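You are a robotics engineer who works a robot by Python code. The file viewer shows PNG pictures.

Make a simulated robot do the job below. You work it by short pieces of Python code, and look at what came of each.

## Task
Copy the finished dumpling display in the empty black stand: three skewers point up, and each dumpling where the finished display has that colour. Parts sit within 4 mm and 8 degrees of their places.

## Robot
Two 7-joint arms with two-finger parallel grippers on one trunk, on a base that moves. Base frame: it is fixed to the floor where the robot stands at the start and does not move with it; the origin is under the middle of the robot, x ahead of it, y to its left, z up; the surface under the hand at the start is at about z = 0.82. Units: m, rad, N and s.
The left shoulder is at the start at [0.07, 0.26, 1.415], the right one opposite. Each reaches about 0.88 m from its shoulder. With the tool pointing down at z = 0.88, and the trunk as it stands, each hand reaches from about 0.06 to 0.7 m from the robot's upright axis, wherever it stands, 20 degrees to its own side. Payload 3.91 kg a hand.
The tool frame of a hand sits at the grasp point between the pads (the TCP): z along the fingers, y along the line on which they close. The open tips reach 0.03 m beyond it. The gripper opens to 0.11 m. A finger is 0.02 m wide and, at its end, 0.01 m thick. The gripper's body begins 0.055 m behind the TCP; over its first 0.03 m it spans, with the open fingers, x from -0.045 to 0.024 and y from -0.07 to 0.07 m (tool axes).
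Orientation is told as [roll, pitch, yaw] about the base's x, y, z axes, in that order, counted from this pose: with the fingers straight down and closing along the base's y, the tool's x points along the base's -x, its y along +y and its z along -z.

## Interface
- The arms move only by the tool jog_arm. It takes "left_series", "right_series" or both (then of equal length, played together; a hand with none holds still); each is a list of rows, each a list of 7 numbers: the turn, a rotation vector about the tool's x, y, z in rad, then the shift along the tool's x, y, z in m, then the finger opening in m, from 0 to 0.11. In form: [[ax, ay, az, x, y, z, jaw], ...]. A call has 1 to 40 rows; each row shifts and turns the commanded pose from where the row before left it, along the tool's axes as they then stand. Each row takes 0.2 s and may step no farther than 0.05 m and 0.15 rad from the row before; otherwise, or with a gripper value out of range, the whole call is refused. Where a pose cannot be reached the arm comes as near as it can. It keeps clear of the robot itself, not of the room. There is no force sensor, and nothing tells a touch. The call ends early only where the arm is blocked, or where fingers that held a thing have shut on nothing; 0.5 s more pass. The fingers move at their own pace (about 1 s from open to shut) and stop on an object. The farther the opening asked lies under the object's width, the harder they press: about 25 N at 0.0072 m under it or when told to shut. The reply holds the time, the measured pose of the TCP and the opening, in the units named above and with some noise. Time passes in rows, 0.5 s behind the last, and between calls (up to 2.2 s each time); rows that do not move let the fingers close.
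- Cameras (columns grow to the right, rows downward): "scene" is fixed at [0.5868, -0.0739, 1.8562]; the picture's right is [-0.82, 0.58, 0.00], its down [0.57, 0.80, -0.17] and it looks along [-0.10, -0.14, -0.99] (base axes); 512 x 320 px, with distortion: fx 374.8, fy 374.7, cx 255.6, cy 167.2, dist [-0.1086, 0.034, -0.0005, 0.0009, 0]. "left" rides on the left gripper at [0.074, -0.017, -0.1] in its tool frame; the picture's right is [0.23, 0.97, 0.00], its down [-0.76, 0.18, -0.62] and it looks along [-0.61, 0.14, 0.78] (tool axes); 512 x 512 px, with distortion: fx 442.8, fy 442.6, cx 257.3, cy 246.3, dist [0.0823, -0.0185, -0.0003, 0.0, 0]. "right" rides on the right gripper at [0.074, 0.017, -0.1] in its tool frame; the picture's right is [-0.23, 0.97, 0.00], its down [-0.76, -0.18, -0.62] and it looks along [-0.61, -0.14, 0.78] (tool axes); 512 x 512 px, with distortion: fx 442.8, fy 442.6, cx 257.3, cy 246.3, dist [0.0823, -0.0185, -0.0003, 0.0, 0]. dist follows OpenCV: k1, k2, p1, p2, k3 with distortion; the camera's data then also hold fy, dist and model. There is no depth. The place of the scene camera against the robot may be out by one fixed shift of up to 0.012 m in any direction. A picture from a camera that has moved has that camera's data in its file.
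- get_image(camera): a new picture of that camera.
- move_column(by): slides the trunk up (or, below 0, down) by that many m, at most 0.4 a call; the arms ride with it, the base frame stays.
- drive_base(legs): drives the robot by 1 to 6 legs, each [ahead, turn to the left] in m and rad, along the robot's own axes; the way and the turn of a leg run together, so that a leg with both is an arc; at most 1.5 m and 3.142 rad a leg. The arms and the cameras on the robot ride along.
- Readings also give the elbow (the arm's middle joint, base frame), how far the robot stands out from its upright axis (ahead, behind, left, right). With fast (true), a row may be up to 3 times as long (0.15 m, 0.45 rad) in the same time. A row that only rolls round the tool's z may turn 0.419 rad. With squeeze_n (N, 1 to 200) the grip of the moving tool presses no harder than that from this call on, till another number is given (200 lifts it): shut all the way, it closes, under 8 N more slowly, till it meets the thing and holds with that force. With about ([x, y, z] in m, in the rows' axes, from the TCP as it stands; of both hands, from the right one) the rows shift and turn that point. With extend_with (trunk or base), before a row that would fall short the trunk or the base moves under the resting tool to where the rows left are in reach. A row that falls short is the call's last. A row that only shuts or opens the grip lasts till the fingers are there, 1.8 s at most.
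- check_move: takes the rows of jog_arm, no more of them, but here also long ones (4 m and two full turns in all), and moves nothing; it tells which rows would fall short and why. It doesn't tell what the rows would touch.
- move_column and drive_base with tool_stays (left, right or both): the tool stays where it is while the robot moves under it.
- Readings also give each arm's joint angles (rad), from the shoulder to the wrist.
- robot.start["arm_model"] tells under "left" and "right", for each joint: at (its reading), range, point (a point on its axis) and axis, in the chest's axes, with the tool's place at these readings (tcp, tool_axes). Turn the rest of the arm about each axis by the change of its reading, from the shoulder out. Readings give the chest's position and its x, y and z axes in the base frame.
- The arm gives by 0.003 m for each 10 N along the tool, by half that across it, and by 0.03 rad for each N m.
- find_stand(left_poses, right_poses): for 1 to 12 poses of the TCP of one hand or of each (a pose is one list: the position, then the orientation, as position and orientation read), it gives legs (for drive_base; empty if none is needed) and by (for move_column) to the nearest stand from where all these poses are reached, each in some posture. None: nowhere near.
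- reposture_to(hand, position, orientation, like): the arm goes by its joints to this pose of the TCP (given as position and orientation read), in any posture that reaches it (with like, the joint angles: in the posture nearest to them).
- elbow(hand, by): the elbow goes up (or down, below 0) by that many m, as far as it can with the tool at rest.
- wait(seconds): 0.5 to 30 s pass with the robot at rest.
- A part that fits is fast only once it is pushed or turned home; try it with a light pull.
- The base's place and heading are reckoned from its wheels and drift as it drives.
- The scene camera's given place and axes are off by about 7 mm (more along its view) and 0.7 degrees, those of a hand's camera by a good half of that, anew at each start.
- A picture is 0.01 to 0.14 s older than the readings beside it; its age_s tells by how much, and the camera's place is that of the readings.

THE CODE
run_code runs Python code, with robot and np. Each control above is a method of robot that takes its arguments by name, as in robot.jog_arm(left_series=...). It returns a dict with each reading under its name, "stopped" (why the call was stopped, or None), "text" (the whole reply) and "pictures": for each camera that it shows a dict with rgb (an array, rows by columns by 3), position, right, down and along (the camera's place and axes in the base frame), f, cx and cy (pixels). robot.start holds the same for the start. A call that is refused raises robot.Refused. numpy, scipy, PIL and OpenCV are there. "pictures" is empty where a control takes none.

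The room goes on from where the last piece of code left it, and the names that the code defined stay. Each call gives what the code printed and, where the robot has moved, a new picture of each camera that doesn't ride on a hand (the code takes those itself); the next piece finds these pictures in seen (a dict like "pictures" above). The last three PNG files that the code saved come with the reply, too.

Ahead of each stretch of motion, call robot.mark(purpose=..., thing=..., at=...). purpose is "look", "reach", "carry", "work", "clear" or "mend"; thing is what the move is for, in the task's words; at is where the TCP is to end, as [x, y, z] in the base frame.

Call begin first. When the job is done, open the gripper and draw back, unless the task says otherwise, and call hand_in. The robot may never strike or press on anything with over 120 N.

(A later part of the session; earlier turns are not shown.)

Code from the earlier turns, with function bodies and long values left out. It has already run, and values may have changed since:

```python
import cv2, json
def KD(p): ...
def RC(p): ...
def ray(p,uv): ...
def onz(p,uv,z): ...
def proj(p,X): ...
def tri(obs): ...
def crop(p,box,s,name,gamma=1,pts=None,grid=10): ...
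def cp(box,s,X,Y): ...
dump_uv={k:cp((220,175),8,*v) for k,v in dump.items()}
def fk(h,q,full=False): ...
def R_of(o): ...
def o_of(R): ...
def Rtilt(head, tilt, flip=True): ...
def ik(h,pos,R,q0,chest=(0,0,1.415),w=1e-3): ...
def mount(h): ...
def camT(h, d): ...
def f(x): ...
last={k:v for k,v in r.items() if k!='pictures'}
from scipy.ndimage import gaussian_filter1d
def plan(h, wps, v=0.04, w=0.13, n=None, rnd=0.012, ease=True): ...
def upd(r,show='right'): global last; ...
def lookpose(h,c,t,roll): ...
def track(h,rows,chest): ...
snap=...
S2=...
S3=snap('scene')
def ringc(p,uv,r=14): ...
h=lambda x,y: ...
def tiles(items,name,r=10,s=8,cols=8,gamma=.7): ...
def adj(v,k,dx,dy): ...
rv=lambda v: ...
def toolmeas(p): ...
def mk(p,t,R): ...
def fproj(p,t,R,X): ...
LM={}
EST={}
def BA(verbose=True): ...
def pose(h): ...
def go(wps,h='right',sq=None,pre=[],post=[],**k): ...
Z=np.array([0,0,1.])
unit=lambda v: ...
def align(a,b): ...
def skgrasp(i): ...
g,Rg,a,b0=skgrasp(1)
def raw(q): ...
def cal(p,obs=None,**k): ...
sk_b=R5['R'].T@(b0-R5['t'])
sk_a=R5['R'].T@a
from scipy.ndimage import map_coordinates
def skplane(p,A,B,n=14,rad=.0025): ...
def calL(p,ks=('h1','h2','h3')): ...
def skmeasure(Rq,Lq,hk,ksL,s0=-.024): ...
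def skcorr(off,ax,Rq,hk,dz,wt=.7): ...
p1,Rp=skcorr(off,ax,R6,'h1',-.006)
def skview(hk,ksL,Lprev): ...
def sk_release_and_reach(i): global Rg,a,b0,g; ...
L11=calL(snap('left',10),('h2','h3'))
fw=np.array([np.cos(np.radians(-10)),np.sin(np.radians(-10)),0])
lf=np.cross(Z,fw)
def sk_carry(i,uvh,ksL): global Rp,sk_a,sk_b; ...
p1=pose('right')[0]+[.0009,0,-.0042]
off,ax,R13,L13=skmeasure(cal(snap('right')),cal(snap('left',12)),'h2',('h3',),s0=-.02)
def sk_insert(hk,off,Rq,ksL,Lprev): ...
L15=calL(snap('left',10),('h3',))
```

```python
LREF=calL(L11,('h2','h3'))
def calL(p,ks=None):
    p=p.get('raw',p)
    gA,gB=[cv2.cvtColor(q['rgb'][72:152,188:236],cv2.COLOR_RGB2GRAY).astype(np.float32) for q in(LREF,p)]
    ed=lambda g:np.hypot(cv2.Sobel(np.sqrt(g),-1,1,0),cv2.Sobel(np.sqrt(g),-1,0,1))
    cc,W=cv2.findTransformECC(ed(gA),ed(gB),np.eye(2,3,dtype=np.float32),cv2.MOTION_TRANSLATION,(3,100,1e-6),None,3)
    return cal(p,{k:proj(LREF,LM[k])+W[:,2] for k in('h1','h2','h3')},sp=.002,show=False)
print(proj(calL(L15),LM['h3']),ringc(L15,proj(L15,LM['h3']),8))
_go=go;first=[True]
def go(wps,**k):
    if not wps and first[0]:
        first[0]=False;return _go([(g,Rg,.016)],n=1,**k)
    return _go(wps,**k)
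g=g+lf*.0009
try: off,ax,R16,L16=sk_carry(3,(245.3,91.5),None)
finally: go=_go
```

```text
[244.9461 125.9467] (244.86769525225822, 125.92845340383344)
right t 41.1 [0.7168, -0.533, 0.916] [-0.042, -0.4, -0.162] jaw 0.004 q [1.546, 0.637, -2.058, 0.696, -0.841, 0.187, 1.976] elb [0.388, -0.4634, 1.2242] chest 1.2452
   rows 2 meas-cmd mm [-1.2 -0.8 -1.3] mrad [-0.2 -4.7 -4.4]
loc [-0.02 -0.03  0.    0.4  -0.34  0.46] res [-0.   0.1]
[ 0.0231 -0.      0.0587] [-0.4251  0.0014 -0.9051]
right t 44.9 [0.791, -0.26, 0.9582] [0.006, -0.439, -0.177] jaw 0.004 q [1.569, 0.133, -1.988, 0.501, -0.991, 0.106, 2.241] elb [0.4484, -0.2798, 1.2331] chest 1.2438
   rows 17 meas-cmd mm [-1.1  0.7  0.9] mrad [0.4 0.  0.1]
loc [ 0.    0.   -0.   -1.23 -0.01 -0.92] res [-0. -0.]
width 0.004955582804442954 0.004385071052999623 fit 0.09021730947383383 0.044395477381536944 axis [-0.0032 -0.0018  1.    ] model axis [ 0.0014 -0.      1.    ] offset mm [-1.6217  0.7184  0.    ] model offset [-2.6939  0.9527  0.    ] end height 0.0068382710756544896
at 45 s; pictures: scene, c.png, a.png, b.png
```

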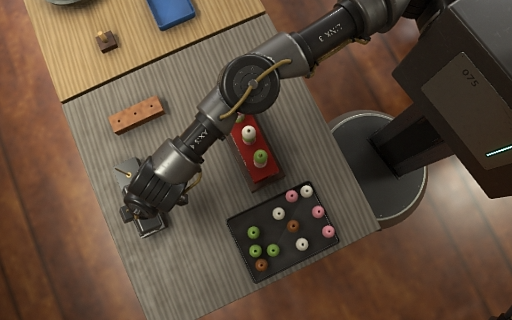

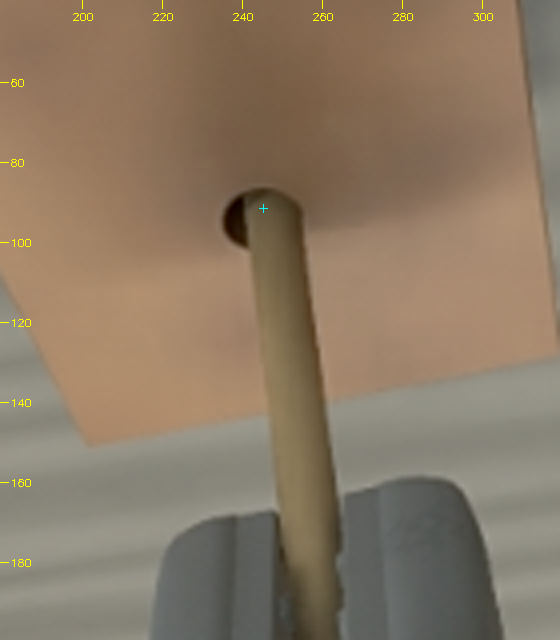

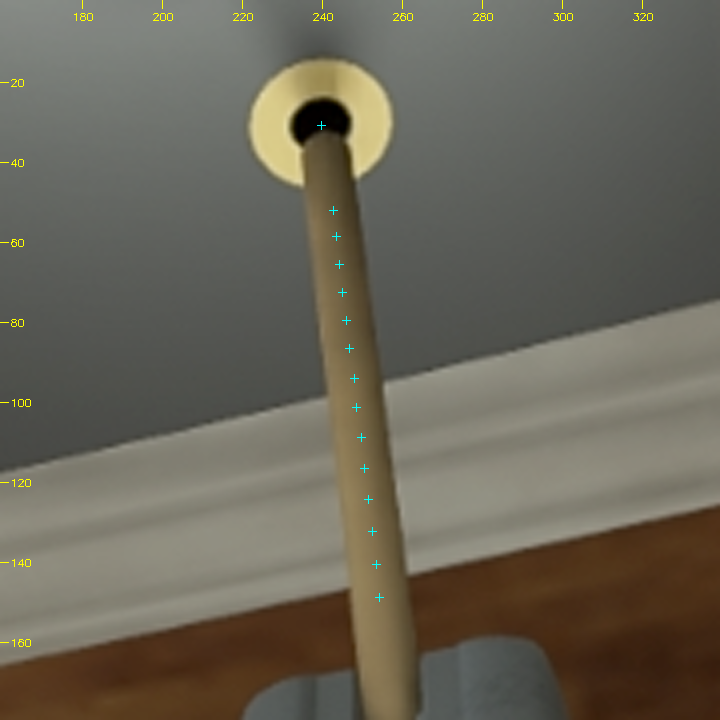

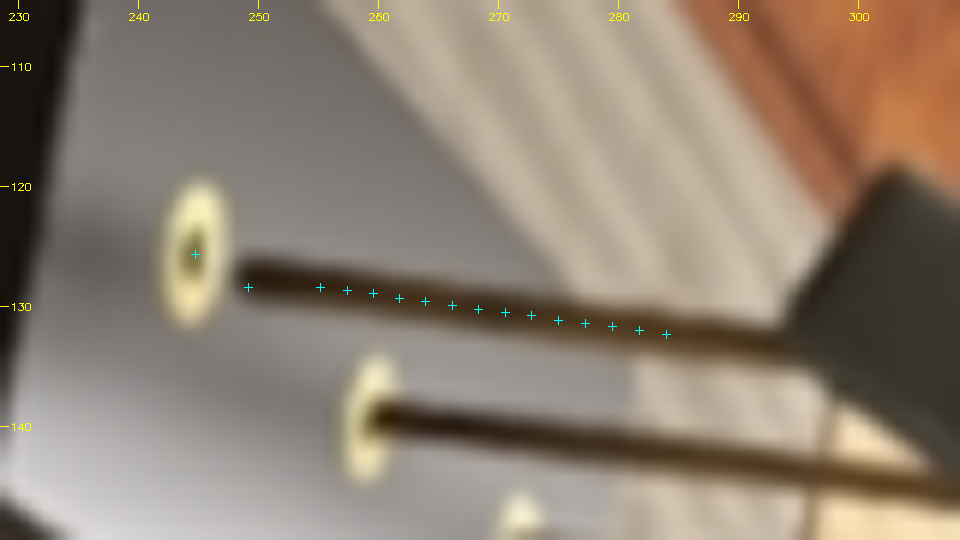

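```python
p1=pose('right')[0]+[.0017,-.0006,-.0038]
robot.mark(purpose='carry',thing='skewer',at=p1.tolist())
go([(p1,Rp,0)],n=2)
off,ax,R17,L17=skmeasure(cal(snap('right')),cal(snap('left',12)),'h3',None,s0=-.02)
```

```text
right t 45.8 [0.7945, -0.2622, 0.9524] [0.004, -0.439, -0.177] jaw 0.004 q [1.553, 0.103, -2.016, 0.426, -0.979, 0.15, 2.22] elb [0.4498, -0.2741, 1.226] chest 1.2438
   rows 2 meas-cmd mm [ 0.7 -0.9 -1.1] mrad [-1.3  0.4 -0.8]
loc [-0.    0.   -0.   -1.13 -0.41 -0.75] res [-0. -0.]
width 0.004946355804273569 0.004344375268024283 fit 0.08742808726779015 0.07301219211009013 axis [ 0.0136 -0.0055  0.9999] model axis [0.0017 0.0016 1.    ] offset mm [ 1.0359 -0.8537  0.    ] model offset [ 0.5408 -0.7803  0.    ] end height 0.00212404305696412
at 46 s; pictures: scene, a.png, b.png
```

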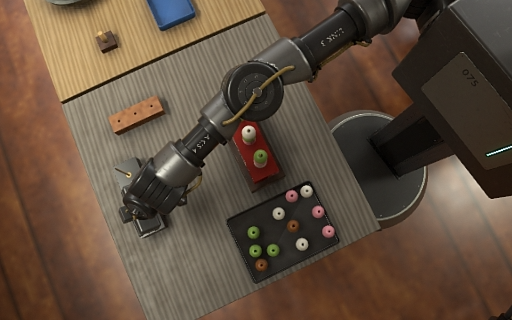

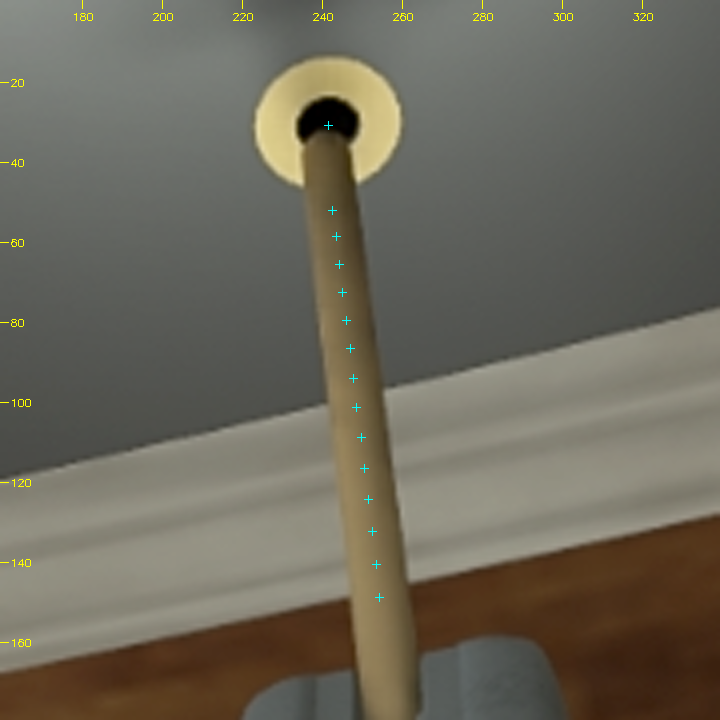

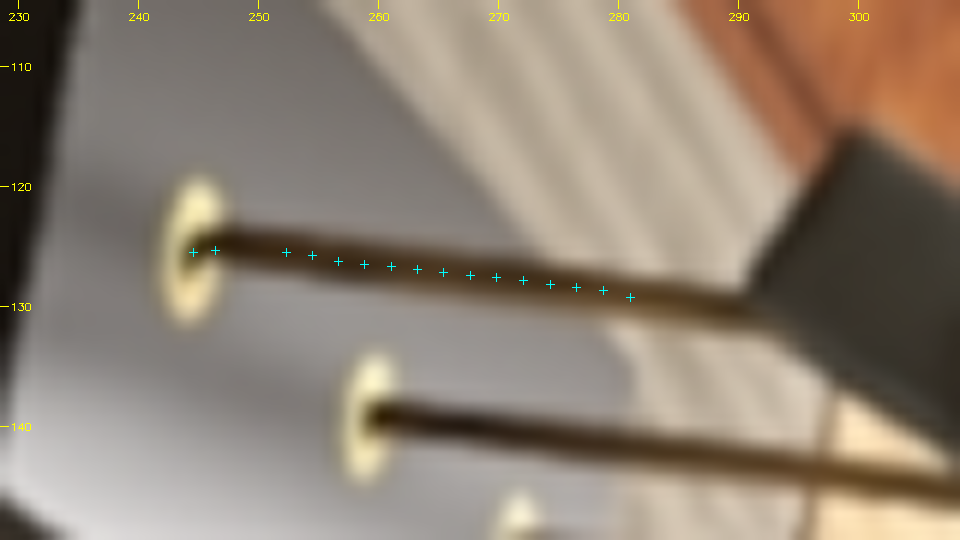

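```python
p1=pose('right')[0]+[-.0011,.0007,-.0008]
robot.mark(purpose='carry',thing='skewer',at=p1.tolist())
go([(p1,Rp,0)],n=1)
off,ax,R17,L17=skmeasure(cal(snap('right')),cal(snap('left',12)),'h3',None,s0=-.02)
if np.linalg.norm(off)<.0007:
    R18,L18=sk_insert('h3',off,R17,None,L17)
```

```text
right t 46.5 [0.7929, -0.2624, 0.9513] [0.004, -0.439, -0.177] jaw 0.004 q [1.555, 0.117, -2.002, 0.459, -0.981, 0.126, 2.229] elb [0.4469, -0.2744, 1.2262] chest 1.2438
   rows 1 meas-cmd mm [ 0.2 -1.8 -1.4] mrad [-1.3  0.4 -0.8]
loc [-0.   0.  -0.  -1.6 -0.1 -1.2] res [-0. -0.]
width 0.004948418154284444 0.0044489582549809194 fit 0.07883264743992291 0.05347724906689705 axis [-0.0006 -0.0002  1.    ] model axis [0.0005 0.0023 1.    ] offset mm [-0.1501 -0.7819  0.    ] model offset [-0.7773 -0.6621  0.    ] end height 0.0010485776344761888
at 46 s; pictures: scene, a.png, b.png
```

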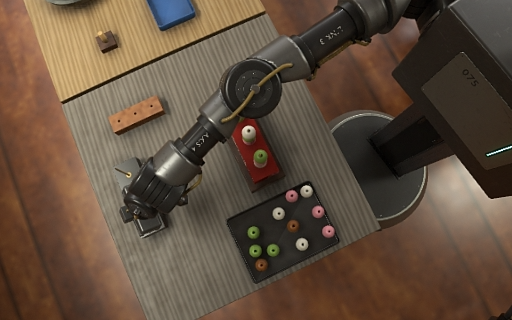

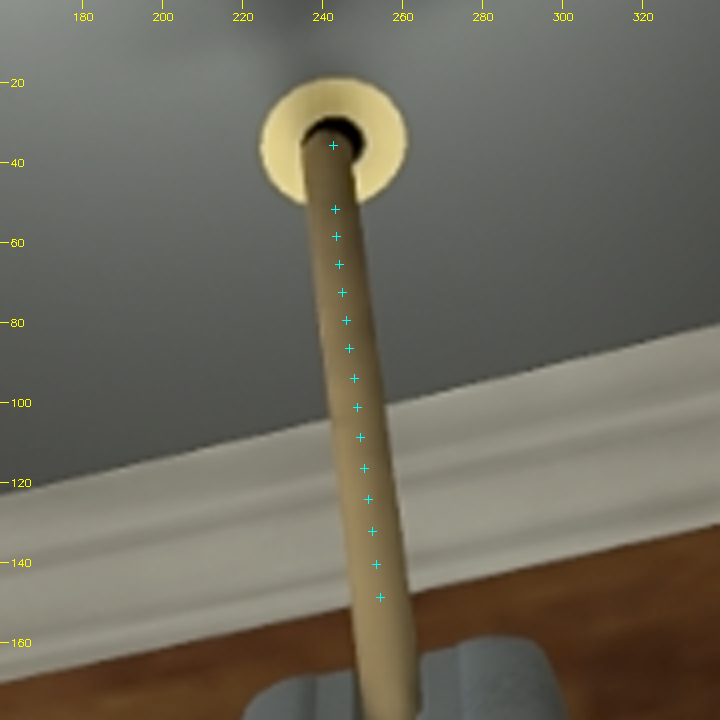

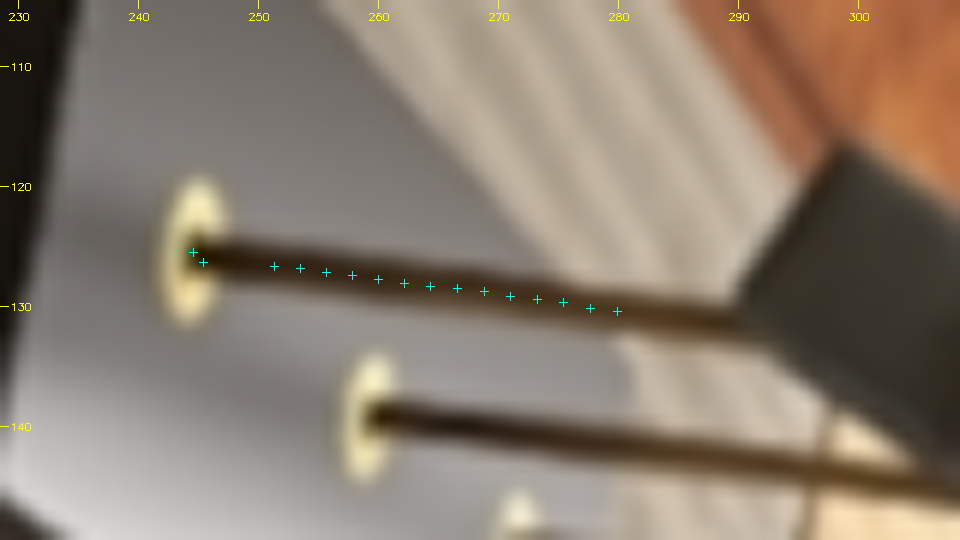

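```python
R18,L18=sk_insert('h3',off,R17,None,L17)
```

```text
right t 47.5 [0.7927, -0.2605, 0.9435] [0.004, -0.438, -0.177] jaw 0.004 q [1.538, 0.103, -2.009, 0.429, -0.969, 0.134, 2.222] elb [0.4516, -0.2719, 1.2213] chest 1.2438
   rows 4 meas-cmd mm [-0.1 -0.6 -1.1] mrad [-1.2  1.3 -0.8]
lag -0.0006416868081925431
right t 48.9 [0.7929, -0.261, 0.9201] [0.006, -0.438, -0.177] jaw 0.004 q [1.492, 0.065, -2.101, 0.356, -0.906, 0.213, 2.255] elb [0.4486, -0.2613, 1.1994] chest 1.2442
   rows 6 meas-cmd mm [ 0.1 -1.1  1. ] mrad [0.6 1.  0.1]
loc [-0.    0.   -0.   -0.61 -0.43 -0.45] res [-0. -0.]
end [  0.0237   0.2705 -30.67  ]
at 49 s; pictures: scene, a.png, b.png, c.png
```

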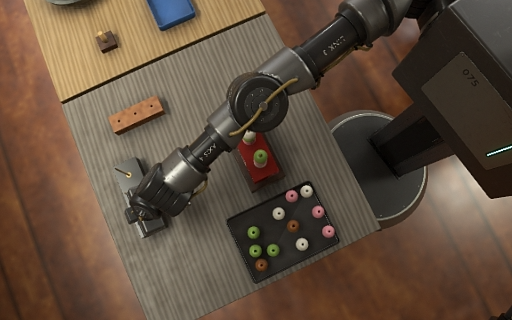

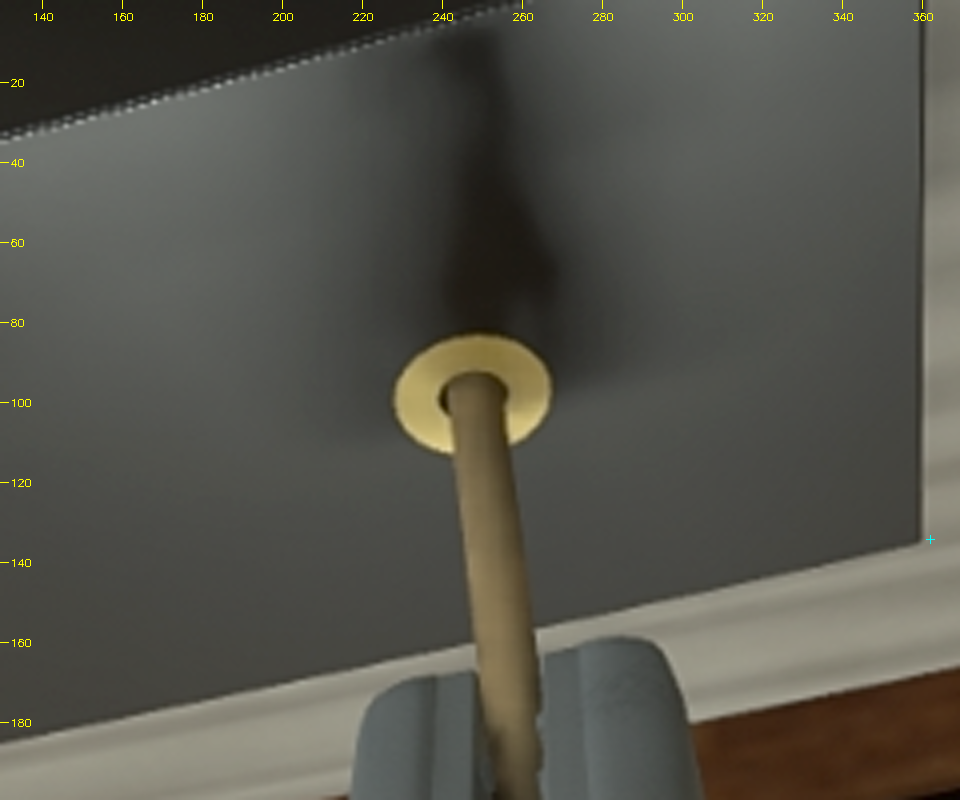

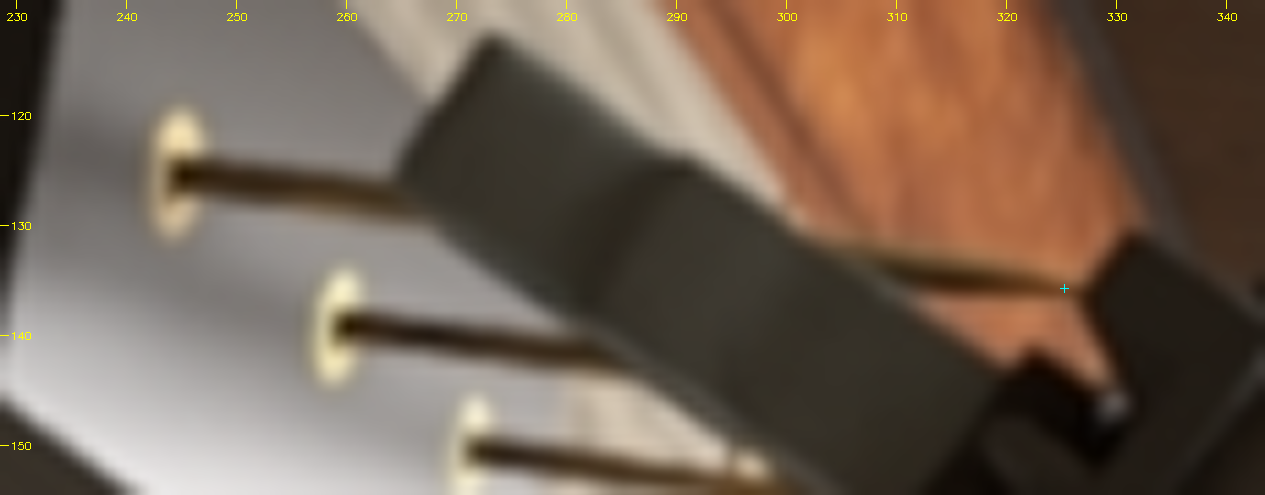

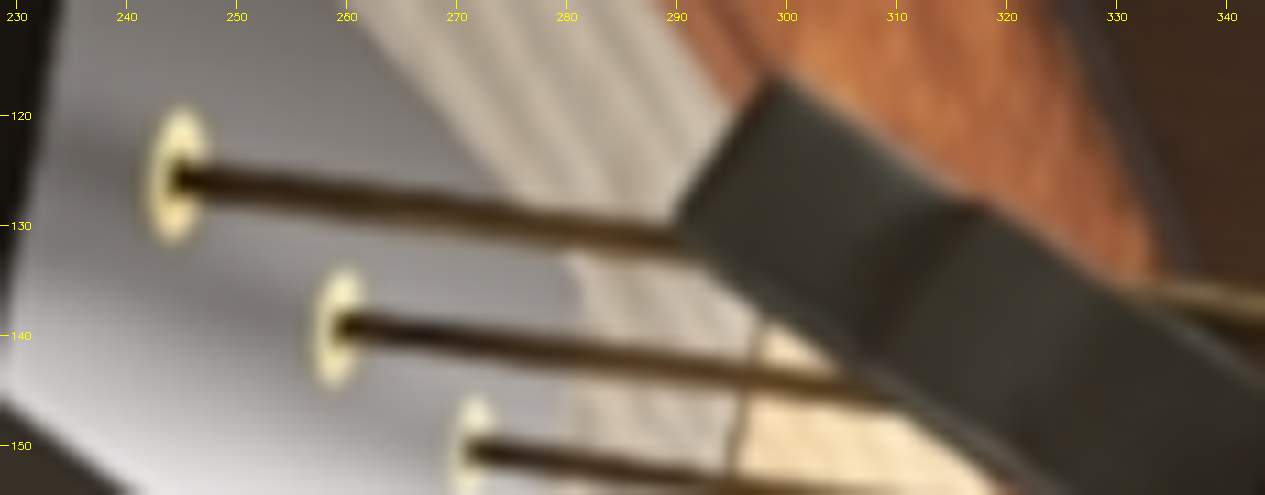

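```python
def sphfit(p,X,r=.017,n=72,win=.25,mask=None,minw=2.5,it=2):
    # silhouette fit: returns unit direction, angular radius, edge pts
    c=unit(np.array(X)-p['position']);al=np.arcsin(r/np.linalg.norm(np.array(X)-p['position']))
    im=np.sqrt(p['rgb'].astype(np.float32)/255)*.5+p['rgb'].astype(np.float32)/255*.5
    for k in range(it):
        e1=unit(np.cross(c,p['down']));e2=np.cross(c,e1);w=max(win*al,minw/p['f']) if k==0 else max(.05*al,2/p['f'])
        aa=al+np.arange(-w-2/p['f'],w+2/p['f'],.1/p['f']);D=[];U=[];G=[]
        for t in np.linspace(0,2*np.pi,n,endpoint=False):
            d=np.cos(aa)[:,None]*c+np.sin(aa)[:,None]*(np.cos(t)*e1+np.sin(t)*e2);u=proj(p,p['position']+d)
            if u.min()<1 or u[:,0].max()>im.shape[1]-2 or u[:,1].max()>im.shape[0]-2: continue
            if mask is not None and not mask(u[len(u)//2]): continue
            pr=np.array([map_coordinates(im[...,ch],[u[:,1],u[:,0]],order=1) for ch in range(3)])
            gr=np.linalg.norm(gaussian_filter1d(pr,7,axis=1,order=1),axis=0);i=20+gr[20:-20].argmax();D.append(d[i]);U.append(u[i])
        D=np.array(D);U=np.array(U);rs=np.random.RandomState(0);best=None
        for _ in range(200):
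            try: v=np.linalg.solve(D[rs.choice(len(D),3,replace=False)],np.ones(3))
            except Exception: continue
            a_=np.arccos(min(1,1/np.linalg.norm(v)))
            if abs(a_/al-1)>.2: continue
            ok=np.abs(np.arccos(np.clip(D@unit(v),-1,1))-a_)*p['f']<.7
            if best is None or ok.sum()>best.sum(): best=ok
        v=np.linalg.lstsq(D[best],np.ones(best.sum()),rcond=None)[0];c=unit(v);al=np.arccos(1/np.linalg.norm(v))
    return c,al,U[best],best.mean()
SC=mk(S2,*EST['S0'][:2]);SC['rgb']=((S2['rgb'].astype(float)+S3['rgb'])/2).astype(np.uint8)
DP={};DU={}
for k,uv in dump_uv.items():
    X=onz(SC,uv,.855)-Z*.015;c,al,U,fr=sphfit(SC,X);DU[k]=proj(SC,SC['position']+c);DP[k]=onz(SC,DU[k],.84)
    print(k,DP[k],round(np.sin(al)*np.linalg.norm(DP[k]-SC['position']),4),round(fr,2))
pts=[]
for k in('B2','G2','G1'):
    c,al,U,fr=sphfit(L15,DP[k],mask=lambda u:u[1]<300+u[0]*.12);pts+=list(U)
    X,e=tri([(SC,DU[k]),(L15,proj(L15,L15['position']+c))]);print(k,X,e,np.sin(al)*np.linalg.norm(X-L15['position']),fr)
crop(L15,(10,245,180,335),7,'a.png',pts=pts,gamma=.7)
crop(SC,(220,175,345,290),8,'b.png',gamma=.6)
crop(SC,(205,90,295,200),9,'c.png',gamma=.8)
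```

```text
W1 [ 0.4068 -0.0789  0.84  ] 0.0166 1.0
P1 [ 0.4472 -0.0915  0.84  ] 0.0162 1.0
W2 [ 0.5035 -0.0739  0.84  ] 0.0163 1.0
P2 [ 0.4141 -0.0159  0.84  ] 0.0162 1.0
B1 [ 0.489 -0.03   0.84 ] 0.0106 0.68
P3 [0.4231 0.042  0.84  ] 0.0162 1.0
G1 [ 0.5871 -0.0714  0.84  ] 0.016 1.0
W3 [0.5003 0.0283 0.84  ] 0.0163 1.0
G2 [ 0.611  -0.0292  0.84  ] 0.0163 1.0
G3 [ 0.572  -0.0039  0.84  ] 0.0161 1.0
B2 [0.6192 0.0096 0.84  ] 0.0159 0.89
B2 [0.6191 0.0097 0.8393] [0.13, 0.13] 0.016645272112161217 0.8709677419354839
G2 [ 0.6117 -0.0296  0.8401] [0.71, 0.71] 0.01509001364075559 0.7948717948717948
G1 [ 0.5868 -0.0712  0.8392] [0.37, 0.37] 0.01694100312953763 0.8888888888888888
at 49 s; pictures: a.png, b.png, c.png
```

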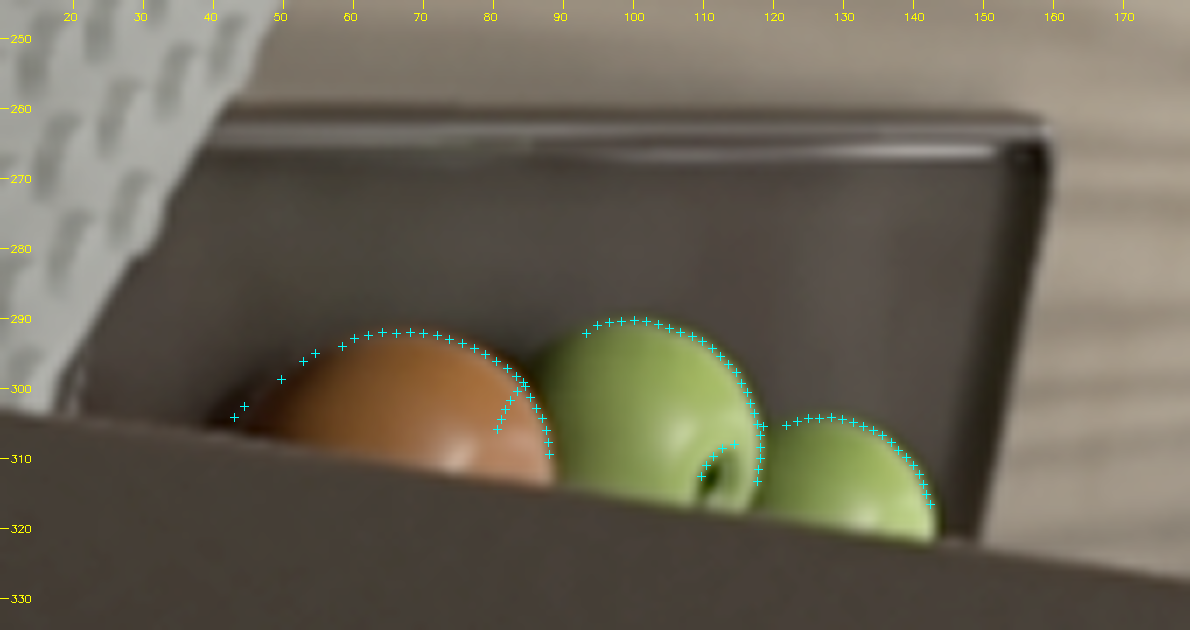

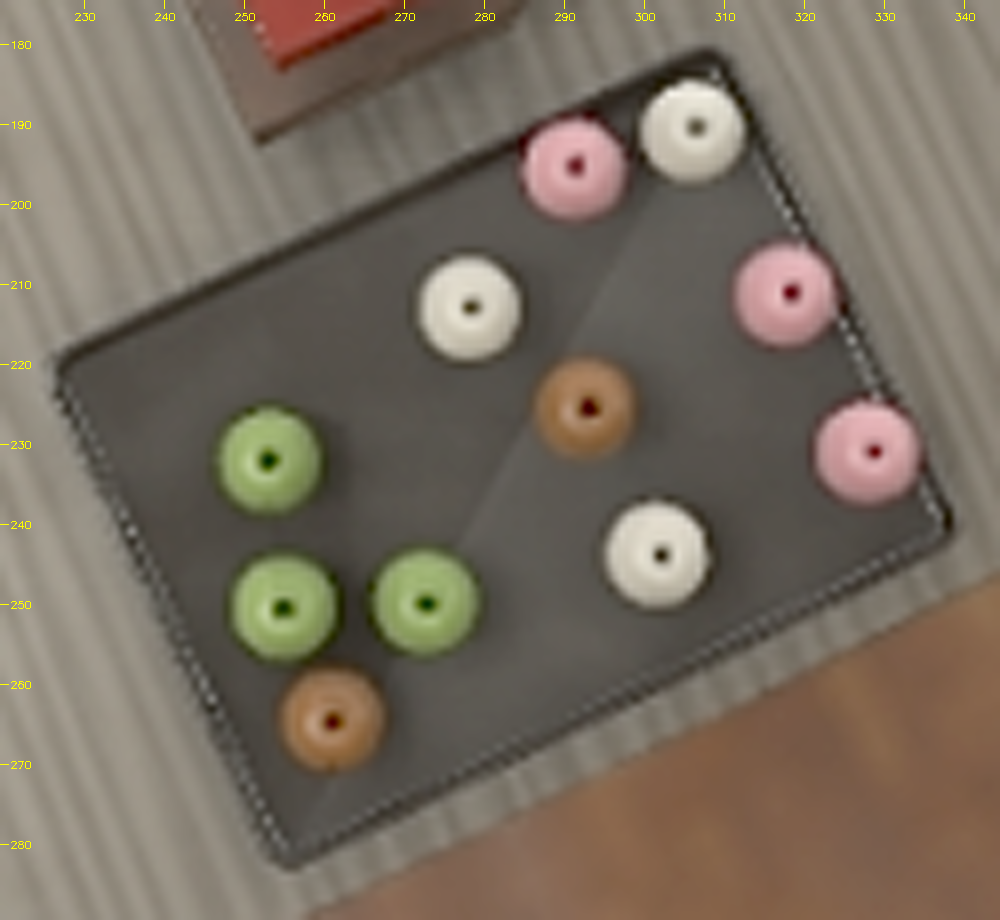

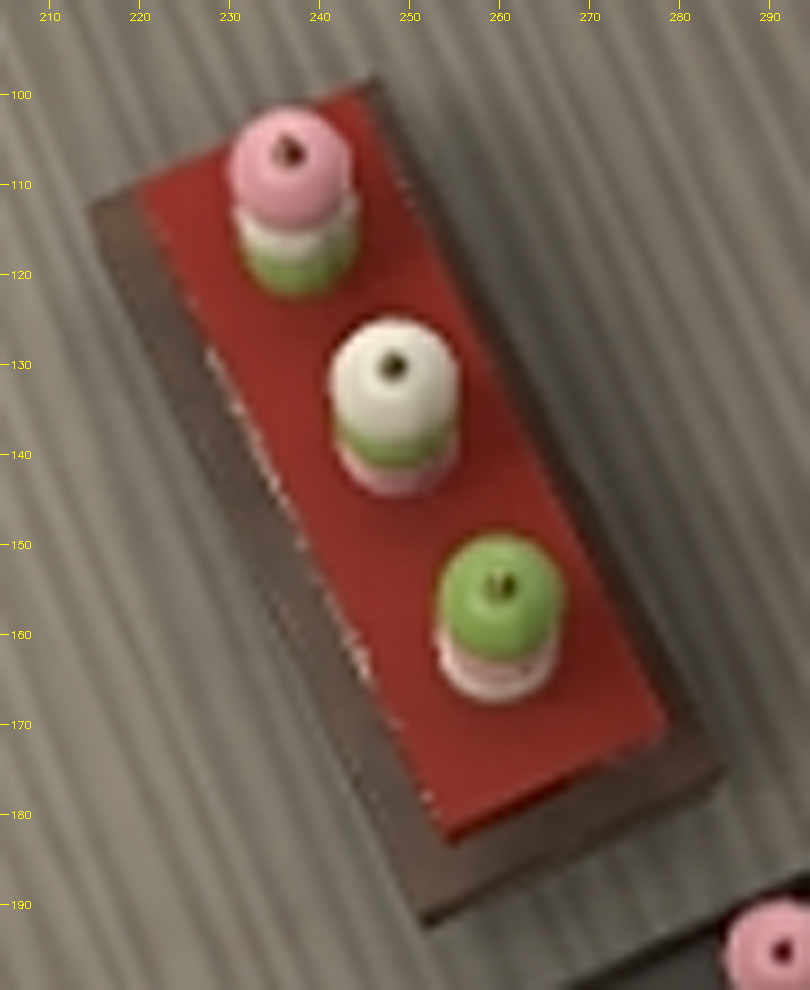

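```python
print(SC['rgb'][158:169,259],SC['rgb'][140:146,248],SC['rgb'][229,292],SC['rgb'][199,291])
DP['B1']=onz(SC,cp((220,175),8,586,410),.84)
for k in DP: DP[k][2]=.8395
TC=np.array([onz(SC,cp((220,175),8,*u),.831) for u in[(42,356),(718,38),(961,532),(282,876)]]);print(TC)
print(tri([(SC,cp((220,175),8,50,360)),(L15,(159,262))]))
GT=np.array([-.003,0,.021]);TILT=34
def fingerpts(jaw):
    o=[]
    for z in np.arange(-.04,.0301,.0025):
        th=.011 if z>.008 else (.015 if z>-.015 else .019)
        for x in np.linspace(-.01,.01,7):
            for y in np.linspace(0,th,5):
                o+=[[x,jaw/2+y,z],[x,-jaw/2-y,z]]
    return np.array(o)
rim=np.concatenate([np.linspace(TC[i],TC[(i+1)%4],200) for i in range(4)]);cen=TC.mean(0);rim=np.r_[rim,rim+(cen-rim)*.025]
def clear(k,hd,gone,jaw=.044,G=None):
    R=Rtilt(hd,TILT);P_=DP[k]+(fingerpts(jaw)-(GT if G is None else G))@R.T
    d=min(np.linalg.norm(P_-DP[j],axis=1).min()-.0165 for j in DP if j!=k and j not in gone)
    low=P_[P_[:,2]<.85]
    return round(d*1000,1),round(np.linalg.norm(low[:,None]-rim[None],axis=2).min()*1000,1)
order=['G1','W2','P2','W3','G3','P3','G2','W1','P1']
DT=np.array([[.451,-.3315,1.012],[.4625,-.2677,1.012],[.4738,-.2039,1.012]])
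DD=np.concatenate([DT-Z*s for s in(.012,.03,.06,.09)])
def segd(P_,a,b):
    t=np.clip((P_-a)@(b-a)/((b-a)@(b-a)),0,1);return np.linalg.norm(P_-a-t[:,None]*(b-a),axis=1).min()
def armclear(pts,p,R):
    return round(min(segd(DD,pts[1],pts[3])-.06,segd(DD,pts[3],pts[4])-.055,segd(DD,pts[4],pts[5])-.06,segd(DD,pts[5],pts[6])-.055,segd(DD,p+R@[-.01,-.05,-.08],p+R@[-.01,.05,-.08])-.04,segd(DD,p+R@[.04,0,-.13],p+R@[.085,.017,-.11])-.025)-.017,3)
qn=np.array(last['right_joint angles']);qn[6]-=np.pi
for i,k in enumerate(order):
    print(k,{hd:clear(k,hd,order[:i]) for hd in(-100,-55,-40,-25,-10,5,20,35,50,65,80)})
    for hd in(-10,20):
        R=Rtilt(hd,TILT);p=DP[k]-R@GT;q=qn.copy()
        for t in np.linspace(0,1,8): q,e,pts=ik('right',pose('right')[0]*(1-t)+t*p,R,q,np.array([0,0,1.245]))
        print('    ',hd,q.round(2),round(e,4),pts[3].round(3),armclear(pts,p,R))
```

```text
[[131 155  79]
 [109 134  58]
 [100 123  49]
 [ 95 113  46]
 [ 91  94  42]
 [107  86  54]
 [140 101  86]
 [138 101  89]
 [152 122 108]
 [135  99  85]
 [ 86  32  22]] [[ 91  96  48]
 [ 81  74  35]
 [108  78  58]
 [121  74  68]
 [125  69  66]
 [ 92  30  26]] [102  62  31] [162  99 100]
[[ 0.6296 -0.1441  0.831 ]
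 [ 0.3788 -0.0995  0.831 ]
 [ 0.4114  0.0831  0.831 ]
 [ 0.6625  0.0424  0.831 ]]
(array([ 0.6298, -0.1422,  0.8271]), [1.58, 1.58])
G1 {-100: (np.float64(14.9), np.float64(18.3)), -55: (np.float64(-4.1), np.float64(18.7)), -40: (np.float64(-2.8), np.float64(22.7)), -25: (np.float64(-1.2), np.float64(27.1)), -10: (np.float64(-3.8), np.float64(28.8)), 5: (np.float64(-2.9), np.float64(27.5)), 20: (np.float64(4.6), np.float64(22.7)), 35: (np.float64(11.5), np.float64(18.7)), 50: (np.float64(17.7), np.float64(17.0)), 65: (np.float64(20.7), np.float64(17.3)), 80: (np.float64(13.9), np.float64(18.3))}
     -10 [ 1.45  0.07 -1.97  1.56 -1.23 -0.7   0.12] 0.0 [ 0.445 -0.257  1.189] 0.047
     20 [ 1.48  0.29 -2.03  1.71 -0.74 -0.65 -0.66] 0.0 [ 0.438 -0.34   1.197] 0.016
W2 {-100: (np.float64(5.9), np.float64(30.0)), -55: (np.float64(4.5), np.float64(13.1)), -40: (np.float64(6.6), np.float64(11.6)), -25: (np.float64(3.3), np.float64(11.2)), -10: (np.float64(-2.2), np.float64(11.7)), 5: (np.float64(0.0), np.float64(12.0)), 20: (np.float64(1.6), np.float64(14.0)), 35: (np.float64(-1.5), np.float64(17.6)), 50: (np.float64(0.3), np.float64(21.6)), 65: (np.float64(7.8), np.float64(27.3)), 80: (np.float64(5.3), np.float64(34.8))}
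     -10 [ 1.46 -0.   -2.05  1.84 -1.46 -0.76  0.58] 0.0 [ 0.444 -0.232  1.189] 0.043
     20 [ 1.47  0.27 -2.07  1.99 -0.91 -0.86 -0.37] 0.0 [ 0.438 -0.335  1.195] 0.006
P2 {-100: (np.float64(25.3), np.float64(2.1)), -55: (np.float64(11.8), np.float64(0.9)), -40: (np.float64(6.0), np.float64(0.8)), -25: (np.float64(4.4), np.float64(4.9)), -10: (np.float64(8.7), np.float64(11.7)), 5: (np.float64(7.5), np.float64(4.8)), 20: (np.float64(5.7), np.float64(0.9)), 35: (np.float64(10.0), np.float64(0.9)), 50: (np.float64(17.9), np.float64(0.9)), 65: (np.float64(24.4), np.float64(0.9)), 80: (np.float64(27.3), np.float64(2.2))}
     -10 [ 1.57 -0.39 -2.26  1.96 -1.47 -0.58  1.1 ] 0.0 [ 0.41  -0.093  1.224] 0.141
     20 [ 1.48 -0.11 -2.16  2.11 -1.33 -0.93  0.38] 0.0 [ 0.44  -0.194  1.195] 0.1
W3 {-100: (np.float64(26.6), np.float64(28.5)), -55: (np.float64(5.9), np.float64(11.4)), -40: (np.float64(0.4), np.float64(7.5)), -25: (np.float64(1.8), np.float64(5.0)), -10: (np.float64(3.6), np.float64(4.7)), 5: (np.float64(-0.4), np.float64(4.5)), 20: (np.float64(0.9), np.float64(5.8)), 35: (np.float64(7.4), np.float64(8.0)), 50: (np.float64(14.5), np.float64(10.9)), 65: (np.float64(19.8), np.float64(15.8)), 80: (np.float64(23.8), np.float64(22.9))}
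     -10 [ 1.43 -0.25 -2.    1.57 -1.47 -0.66  0.54] 0.0 [ 0.424 -0.139  1.183] 0.123
     20 [ 1.44 -0.01 -2.    1.79 -1.07 -0.8  -0.19] 0.0 [ 0.443 -0.228  1.184] 0.093
G3 {-100: (np.float64(-6.4), np.float64(43.8)), -55: (np.float64(-3.1), np.float64(27.4)), -40: (np.float64(-2.5), np.float64(24.8)), -25: (np.float64(4.8), np.float64(24.3)), -10: (np.float64(10.8), np.float64(24.8)), 5: (np.float64(4.4), np.float64(23.4)), 20: (np.float64(-3.6), np.float64(22.8)), 35: (np.float64(-6.2), np.float64(24.6)), 50: (np.float64(-3.2), np.float64(28.5)), 65: (np.float64(-3.3), np.float64(34.6)), 80: (np.float64(-6.0), np.float64(42.3))}
     -10 [ 1.43 -0.11 -1.95  1.43 -1.3  -0.68  0.19] 0.0 [ 0.437 -0.191  1.181] 0.103
     20 [ 1.46  0.12 -2.    1.64 -0.86 -0.68 -0.52] 0.0 [ 0.445 -0.275  1.19 ] 0.069
P3 {-100: (np.float64(42.6), np.float64(3.4)), -55: (np.float64(61.1), np.float64(0.9)), -40: (np.float64(63.9), np.float64(0.8)), -25: (np.float64(57.5), np.float64(3.8)), -10: (np.float64(49.6), np.float64(3.4)), 5: (np.float64(44.0), np.float64(3.3)), 20: (np.float64(41.9), np.float64(0.9)), 35: (np.float64(43.8), np.float64(0.9)), 50: (np.float64(42.1), np.float64(1.0)), 65: (np.float64(39.5), np.float64(1.6)), 80: (np.float64(37.1), np.float64(3.4))}
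     -10 [ 1.51 -0.4  -2.14  1.77 -1.47 -0.56  0.89] 0.0083 [ 0.406 -0.088  1.209] 0.171
     20 [ 1.45 -0.19 -2.07  1.95 -1.33 -0.86  0.28] 0.0 [ 0.432 -0.162  1.185] 0.118
G2 {-100: (np.float64(16.7), np.float64(2.2)), -55: (np.float64(-1.0), np.float64(6.4)), -40: (np.float64(-7.7), np.float64(9.6)), -25: (np.float64(-10.7), np.float64(14.0)), -10: (np.float64(-9.6), np.float64(21.0)), 5: (np.float64(-11.5), np.float64(14.0)), 20: (np.float64(-11.2), np.float64(9.6)), 35: (np.float64(-3.3), np.float64(6.4)), 50: (np.float64(3.0), np.float64(3.9)), 65: (np.float64(9.8), np.float64(2.2)), 80: (np.float64(15.1), np.float64(2.2))}
     -10 [ 1.44 -0.04 -1.95  1.36 -1.19 -0.65  0.02] 0.0 [ 0.442 -0.217  1.184] 0.092
     20 [ 1.47  0.17 -2.01  1.55 -0.76 -0.59 -0.66] 0.0 [ 0.444 -0.297  1.193] 0.057
W1 {-100: (np.float64(-7.4), np.float64(1.2)), -55: (np.float64(1.2), np.float64(0.9)), -40: (np.float64(7.4), np.float64(0.8)), -25: (np.float64(14.3), np.float64(0.9)), -10: (np.float64(14.5), np.float64(0.9)), 5: (np.float64(7.6), np.float64(0.9)), 20: (np.float64(1.4), np.float64(0.9)), 35: (np.float64(-6.4), np.float64(0.9)), 50: (np.float64(-10.4), np.float64(0.9)), 65: (np.float64(-7.4), np.float64(1.0)), 80: (np.float64(-7.5), np.float64(1.2))}
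     -10 [ 1.58 -0.33 -2.37  2.15 -1.47 -0.68  1.25] 0.0 [ 0.421 -0.118  1.227] 0.087
     20 [ 1.52 -0.   -2.27  2.26 -1.27 -1.04  0.4 ] 0.0 [ 0.447 -0.235  1.205] 0.065
P1 {-100: (np.float64(37.9), np.float64(7.8)), -55: (np.float64(25.3), np.float64(1.0)), -40: (np.float64(27.3), np.float64(0.9)), -25: (np.float64(30.3), np.float64(1.3)), -10: (np.float64(27.6), np.float64(2.3)), 5: (np.float64(29.1), np.float64(1.0)), 20: (np.float64(34.6), np.float64(1.0)), 35: (np.float64(42.6), np.float64(1.0)), 50: (np.float64(48.9), np.float64(1.1)), 65: (np.float64(48.3), np.float64(5.4)), 80: (np.float64(41.8), np.float64(12.3))}
     -10 [ 1.55 -0.14 -2.26  2.06 -1.47 -0.73  0.98] 0.0 [ 0.441 -0.184  1.217] 0.058
     20 [ 1.49  0.22 -2.16  2.17 -1.05 -0.99 -0.08] 0.0 [ 0.442 -0.319  1.197] 0.024
at 49 s; pictures: none, as the robot has not moved
```

```python
def GTof(t,d=.011):
    m=d/(np.sin(np.radians(t))+np.cos(np.radians(t)));return np.array([-.0096+m,0,.03-m])
def clear2(k,hd,t,gone,jaw=.043,d=.011):
    global TILT
    TILT=t;return tuple(float(x) for x in clear(k,hd,gone,jaw,GTof(t,d)))
order=['G3','W2','P2','W3','G1','P3','G2','W1','P1']
cands={'G3':[(-10,30)],'W2':[(-35,30),(-30,34)],'P2':[(-10,28),(-5,28)],'W3':[(-12,28),(35,28)],'G1':[(25,28),(25,22)],'P3':[(-10,24),(-3,24),(-3,28)],'G2':[(55,22),(60,22),(70,22),(60,28)],'W1':[(-15,22),(-15,28)],'P1':[(-10,22),(-10,28)]}
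for i,k in enumerate(order):
    for hd,t in cands[k]:
        R=Rtilt(hd,t);p=DP[k]-R@GTof(t);q=qn.copy()
        for s in np.linspace(0,1,8): q,e,pts=ik('right',pose('right')[0]*(1-s)+s*p,Rtilt(-10+(hd+10)*s,t),q,np.array([0,0,1.245]))
        print(k,hd,t,clear2(k,hd,t,order[:i]),q.round(2),round(e,4),pts[3].round(3),armclear(pts,p,R))
def pathcheck(wps,**k):
    rows=plan('right',wps,**k);p,R=pose('right');q=np.array(last['right_joint angles']);cl=[]
    for r in rows:
        p=p+R@np.array(r[3:6]);R=R@rv(r[:3]);q,e,pts=ik('right',p,R,q,np.array(last['chest position']));cl.append(armclear(pts,p,R))
    t=robot.check_move(right_series=rows)['text'];print(len(rows),'rows; clearance',min(cl),'q',q.round(2),t);return min(cl),t
p,R=pose('right');Rg=Rtilt(-10,30);g=DP['G3']-Rg@GTof(30)
out=p-fw*.04+Z*.04
wps=[(out,R,.026),(np.array([.665,-.16,1.0]),Rtilt(-10,27,False)@rv([0,0,-np.pi/2]),.035),(g+Z*.075,Rg,.043)]
pathcheck(wps,v=.03,w=.145)
```

```text
G3 -10 30 (12.5, 25.2) [ 1.44 -0.09 -1.93  1.42 -1.28 -0.59  0.15] 0.0 [ 0.439 -0.196  1.186] 0.106
W2 -35 30 (8.4, 11.8) [ 1.52 -0.13 -2.1   1.66 -1.47 -0.43  0.93] 0.0 [ 0.44  -0.183  1.212] 0.072
W2 -30 34 (4.5, 12.2) [ 1.54 -0.17 -2.17  1.71 -1.47 -0.49  0.96] 0.0 [ 0.437 -0.17   1.215] 0.072
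P2 -10 28 (9.6, 10.3) [ 1.53 -0.27 -2.13  1.96 -1.47 -0.56  0.94] 0.0 [ 0.426 -0.134  1.213] 0.134
P2 -5 28 (9.6, 7.8) [ 1.51 -0.24 -2.12  1.98 -1.47 -0.61  0.85] 0.0 [ 0.43  -0.145  1.208] 0.129
W3 -12 28 (4.0, 4.9) [ 1.43 -0.21 -1.94  1.54 -1.44 -0.57  0.46] 0.0 [ 0.429 -0.153  1.183] 0.119
W3 35 28 (7.9, 8.1) [ 1.49  0.07 -2.02  1.78 -0.88 -0.59 -0.59] 0.0 [ 0.447 -0.258  1.201] 0.09
G1 25 28 (9.1, 22.3) [ 1.51  0.28 -2.04  1.66 -0.78 -0.48 -0.73] 0.0 [ 0.44  -0.336  1.209] 0.021
G1 25 22 (9.8, 22.1) [ 1.67  0.13 -2.31  1.61 -0.64 -0.25 -0.56] 0.0 [ 0.448 -0.287  1.263] 0.037
P3 -10 24 (51.8, 3.8) [ 1.5  -0.31 -2.03  1.74 -1.42 -0.47  0.73] 0.0 [ 0.419 -0.116  1.206] 0.154
P3 -3 24 (48.8, 3.8) [ 1.51 -0.29 -2.04  1.78 -1.37 -0.5   0.61] 0.0 [ 0.423 -0.126  1.209] 0.152
P3 -3 28 (48.5, 3.8) [ 1.47 -0.31 -2.04  1.79 -1.47 -0.58  0.69] 0.0 [ 0.418 -0.117  1.197] 0.145
G2 55 22 (7.6, 3.5) [ 1.67  0.07 -2.39  1.4  -0.43  0.06 -1.1 ] 0.0 [ 0.449 -0.264  1.261] 0.069
G2 60 22 (9.7, 3.1) [ 1.68  0.07 -2.41  1.38 -0.4   0.11 -1.18] 0.0 [ 0.449 -0.264  1.262] 0.07
G2 70 22 (14.1, 2.6) [ 1.68  0.06 -2.45  1.34 -0.34  0.21 -1.34] 0.0 [ 0.449 -0.262  1.262] 0.073
G2 60 28 (9.1, 3.4) [ 1.54  0.23 -2.12  1.42 -0.53 -0.04 -1.4 ] 0.0 [ 0.444 -0.319  1.217] 0.048
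W1 -15 22 (18.6, 0.9) [ 1.64 -0.15 -2.26  2.1  -1.24 -0.51  0.96] 0.0 [ 0.44  -0.178  1.252] 0.067
W1 -15 28 (18.1, 1.0) [ 1.56 -0.2  -2.22  2.11 -1.47 -0.59  1.12] 0.0 [ 0.436 -0.162  1.221] 0.078
P1 -10 22 (29.1, 1.7) [ 1.65 -0.03 -2.26  2.03 -1.14 -0.53  0.65] 0.0 [ 0.448 -0.224  1.257] 0.049
P1 -10 28 (28.8, 1.7) [ 1.5  -0.01 -2.1   2.05 -1.47 -0.68  0.77] 0.0 [ 0.446 -0.231  1.203] 0.052
26 rows; clearance 0.067 q [ 1.92 -0.3  -2.41  1.64 -0.87 -0.18  0.52] every row is in reach
at 49 s; pictures: scene
```

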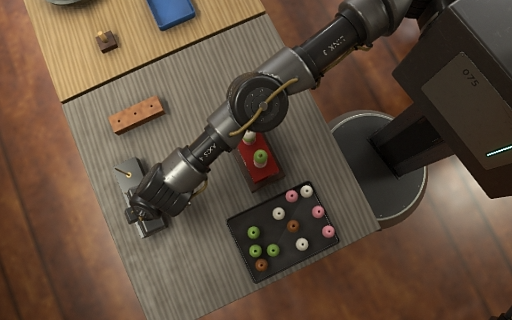

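```python
robot.mark(purpose='clear',thing='skewer',at=out.tolist())
go([(p+Z*.002,R,0)],n=1,post=[.024])
robot.mark(purpose='reach',thing='green dumpling',at=g.tolist())
go(wps,v=.03,w=.145)
R20=cal(snap('right'));L20=calL(snap('left',10))
crop(R20,(0,0,512,400),2,'a.png',grid=50,pts=proj(R20,[DP[k]+Z*.015 for k in DP]+list(TC)))
crop(L20,(230,100,360,190),8,'b.png',pts=proj(L20,[LM['h%d'%i]+Z*.104 for i in(1,2,3)]))
```

```text
right t 49.7 [0.7928, -0.2608, 0.9197] [0.004, -0.439, -0.177] jaw 0.0242 q [1.494, 0.068, -2.094, 0.365, -0.908, 0.202, 2.255] elb [0.4465, -0.2592, 1.2014] chest 1.2442
   rows 2 meas-cmd mm [-0.  -0.9 -1.4] mrad [-1.3  0.4 -0.8]
right t 55.4 [0.5651, -0.0017, 0.932] [-0.003, 0.526, 2.96] jaw 0.0429 q [1.765, -0.18, -2.164, 1.58, -1.133, -0.307, 0.384] elb [0.4375, -0.1664, 1.3018] chest 1.2466
   rows 26 meas-cmd mm [ 2.6  0.5 -2.3] mrad [ 2.1 -2.8 -5.6]
at 55 s; pictures: scene, a.png, b.png
```

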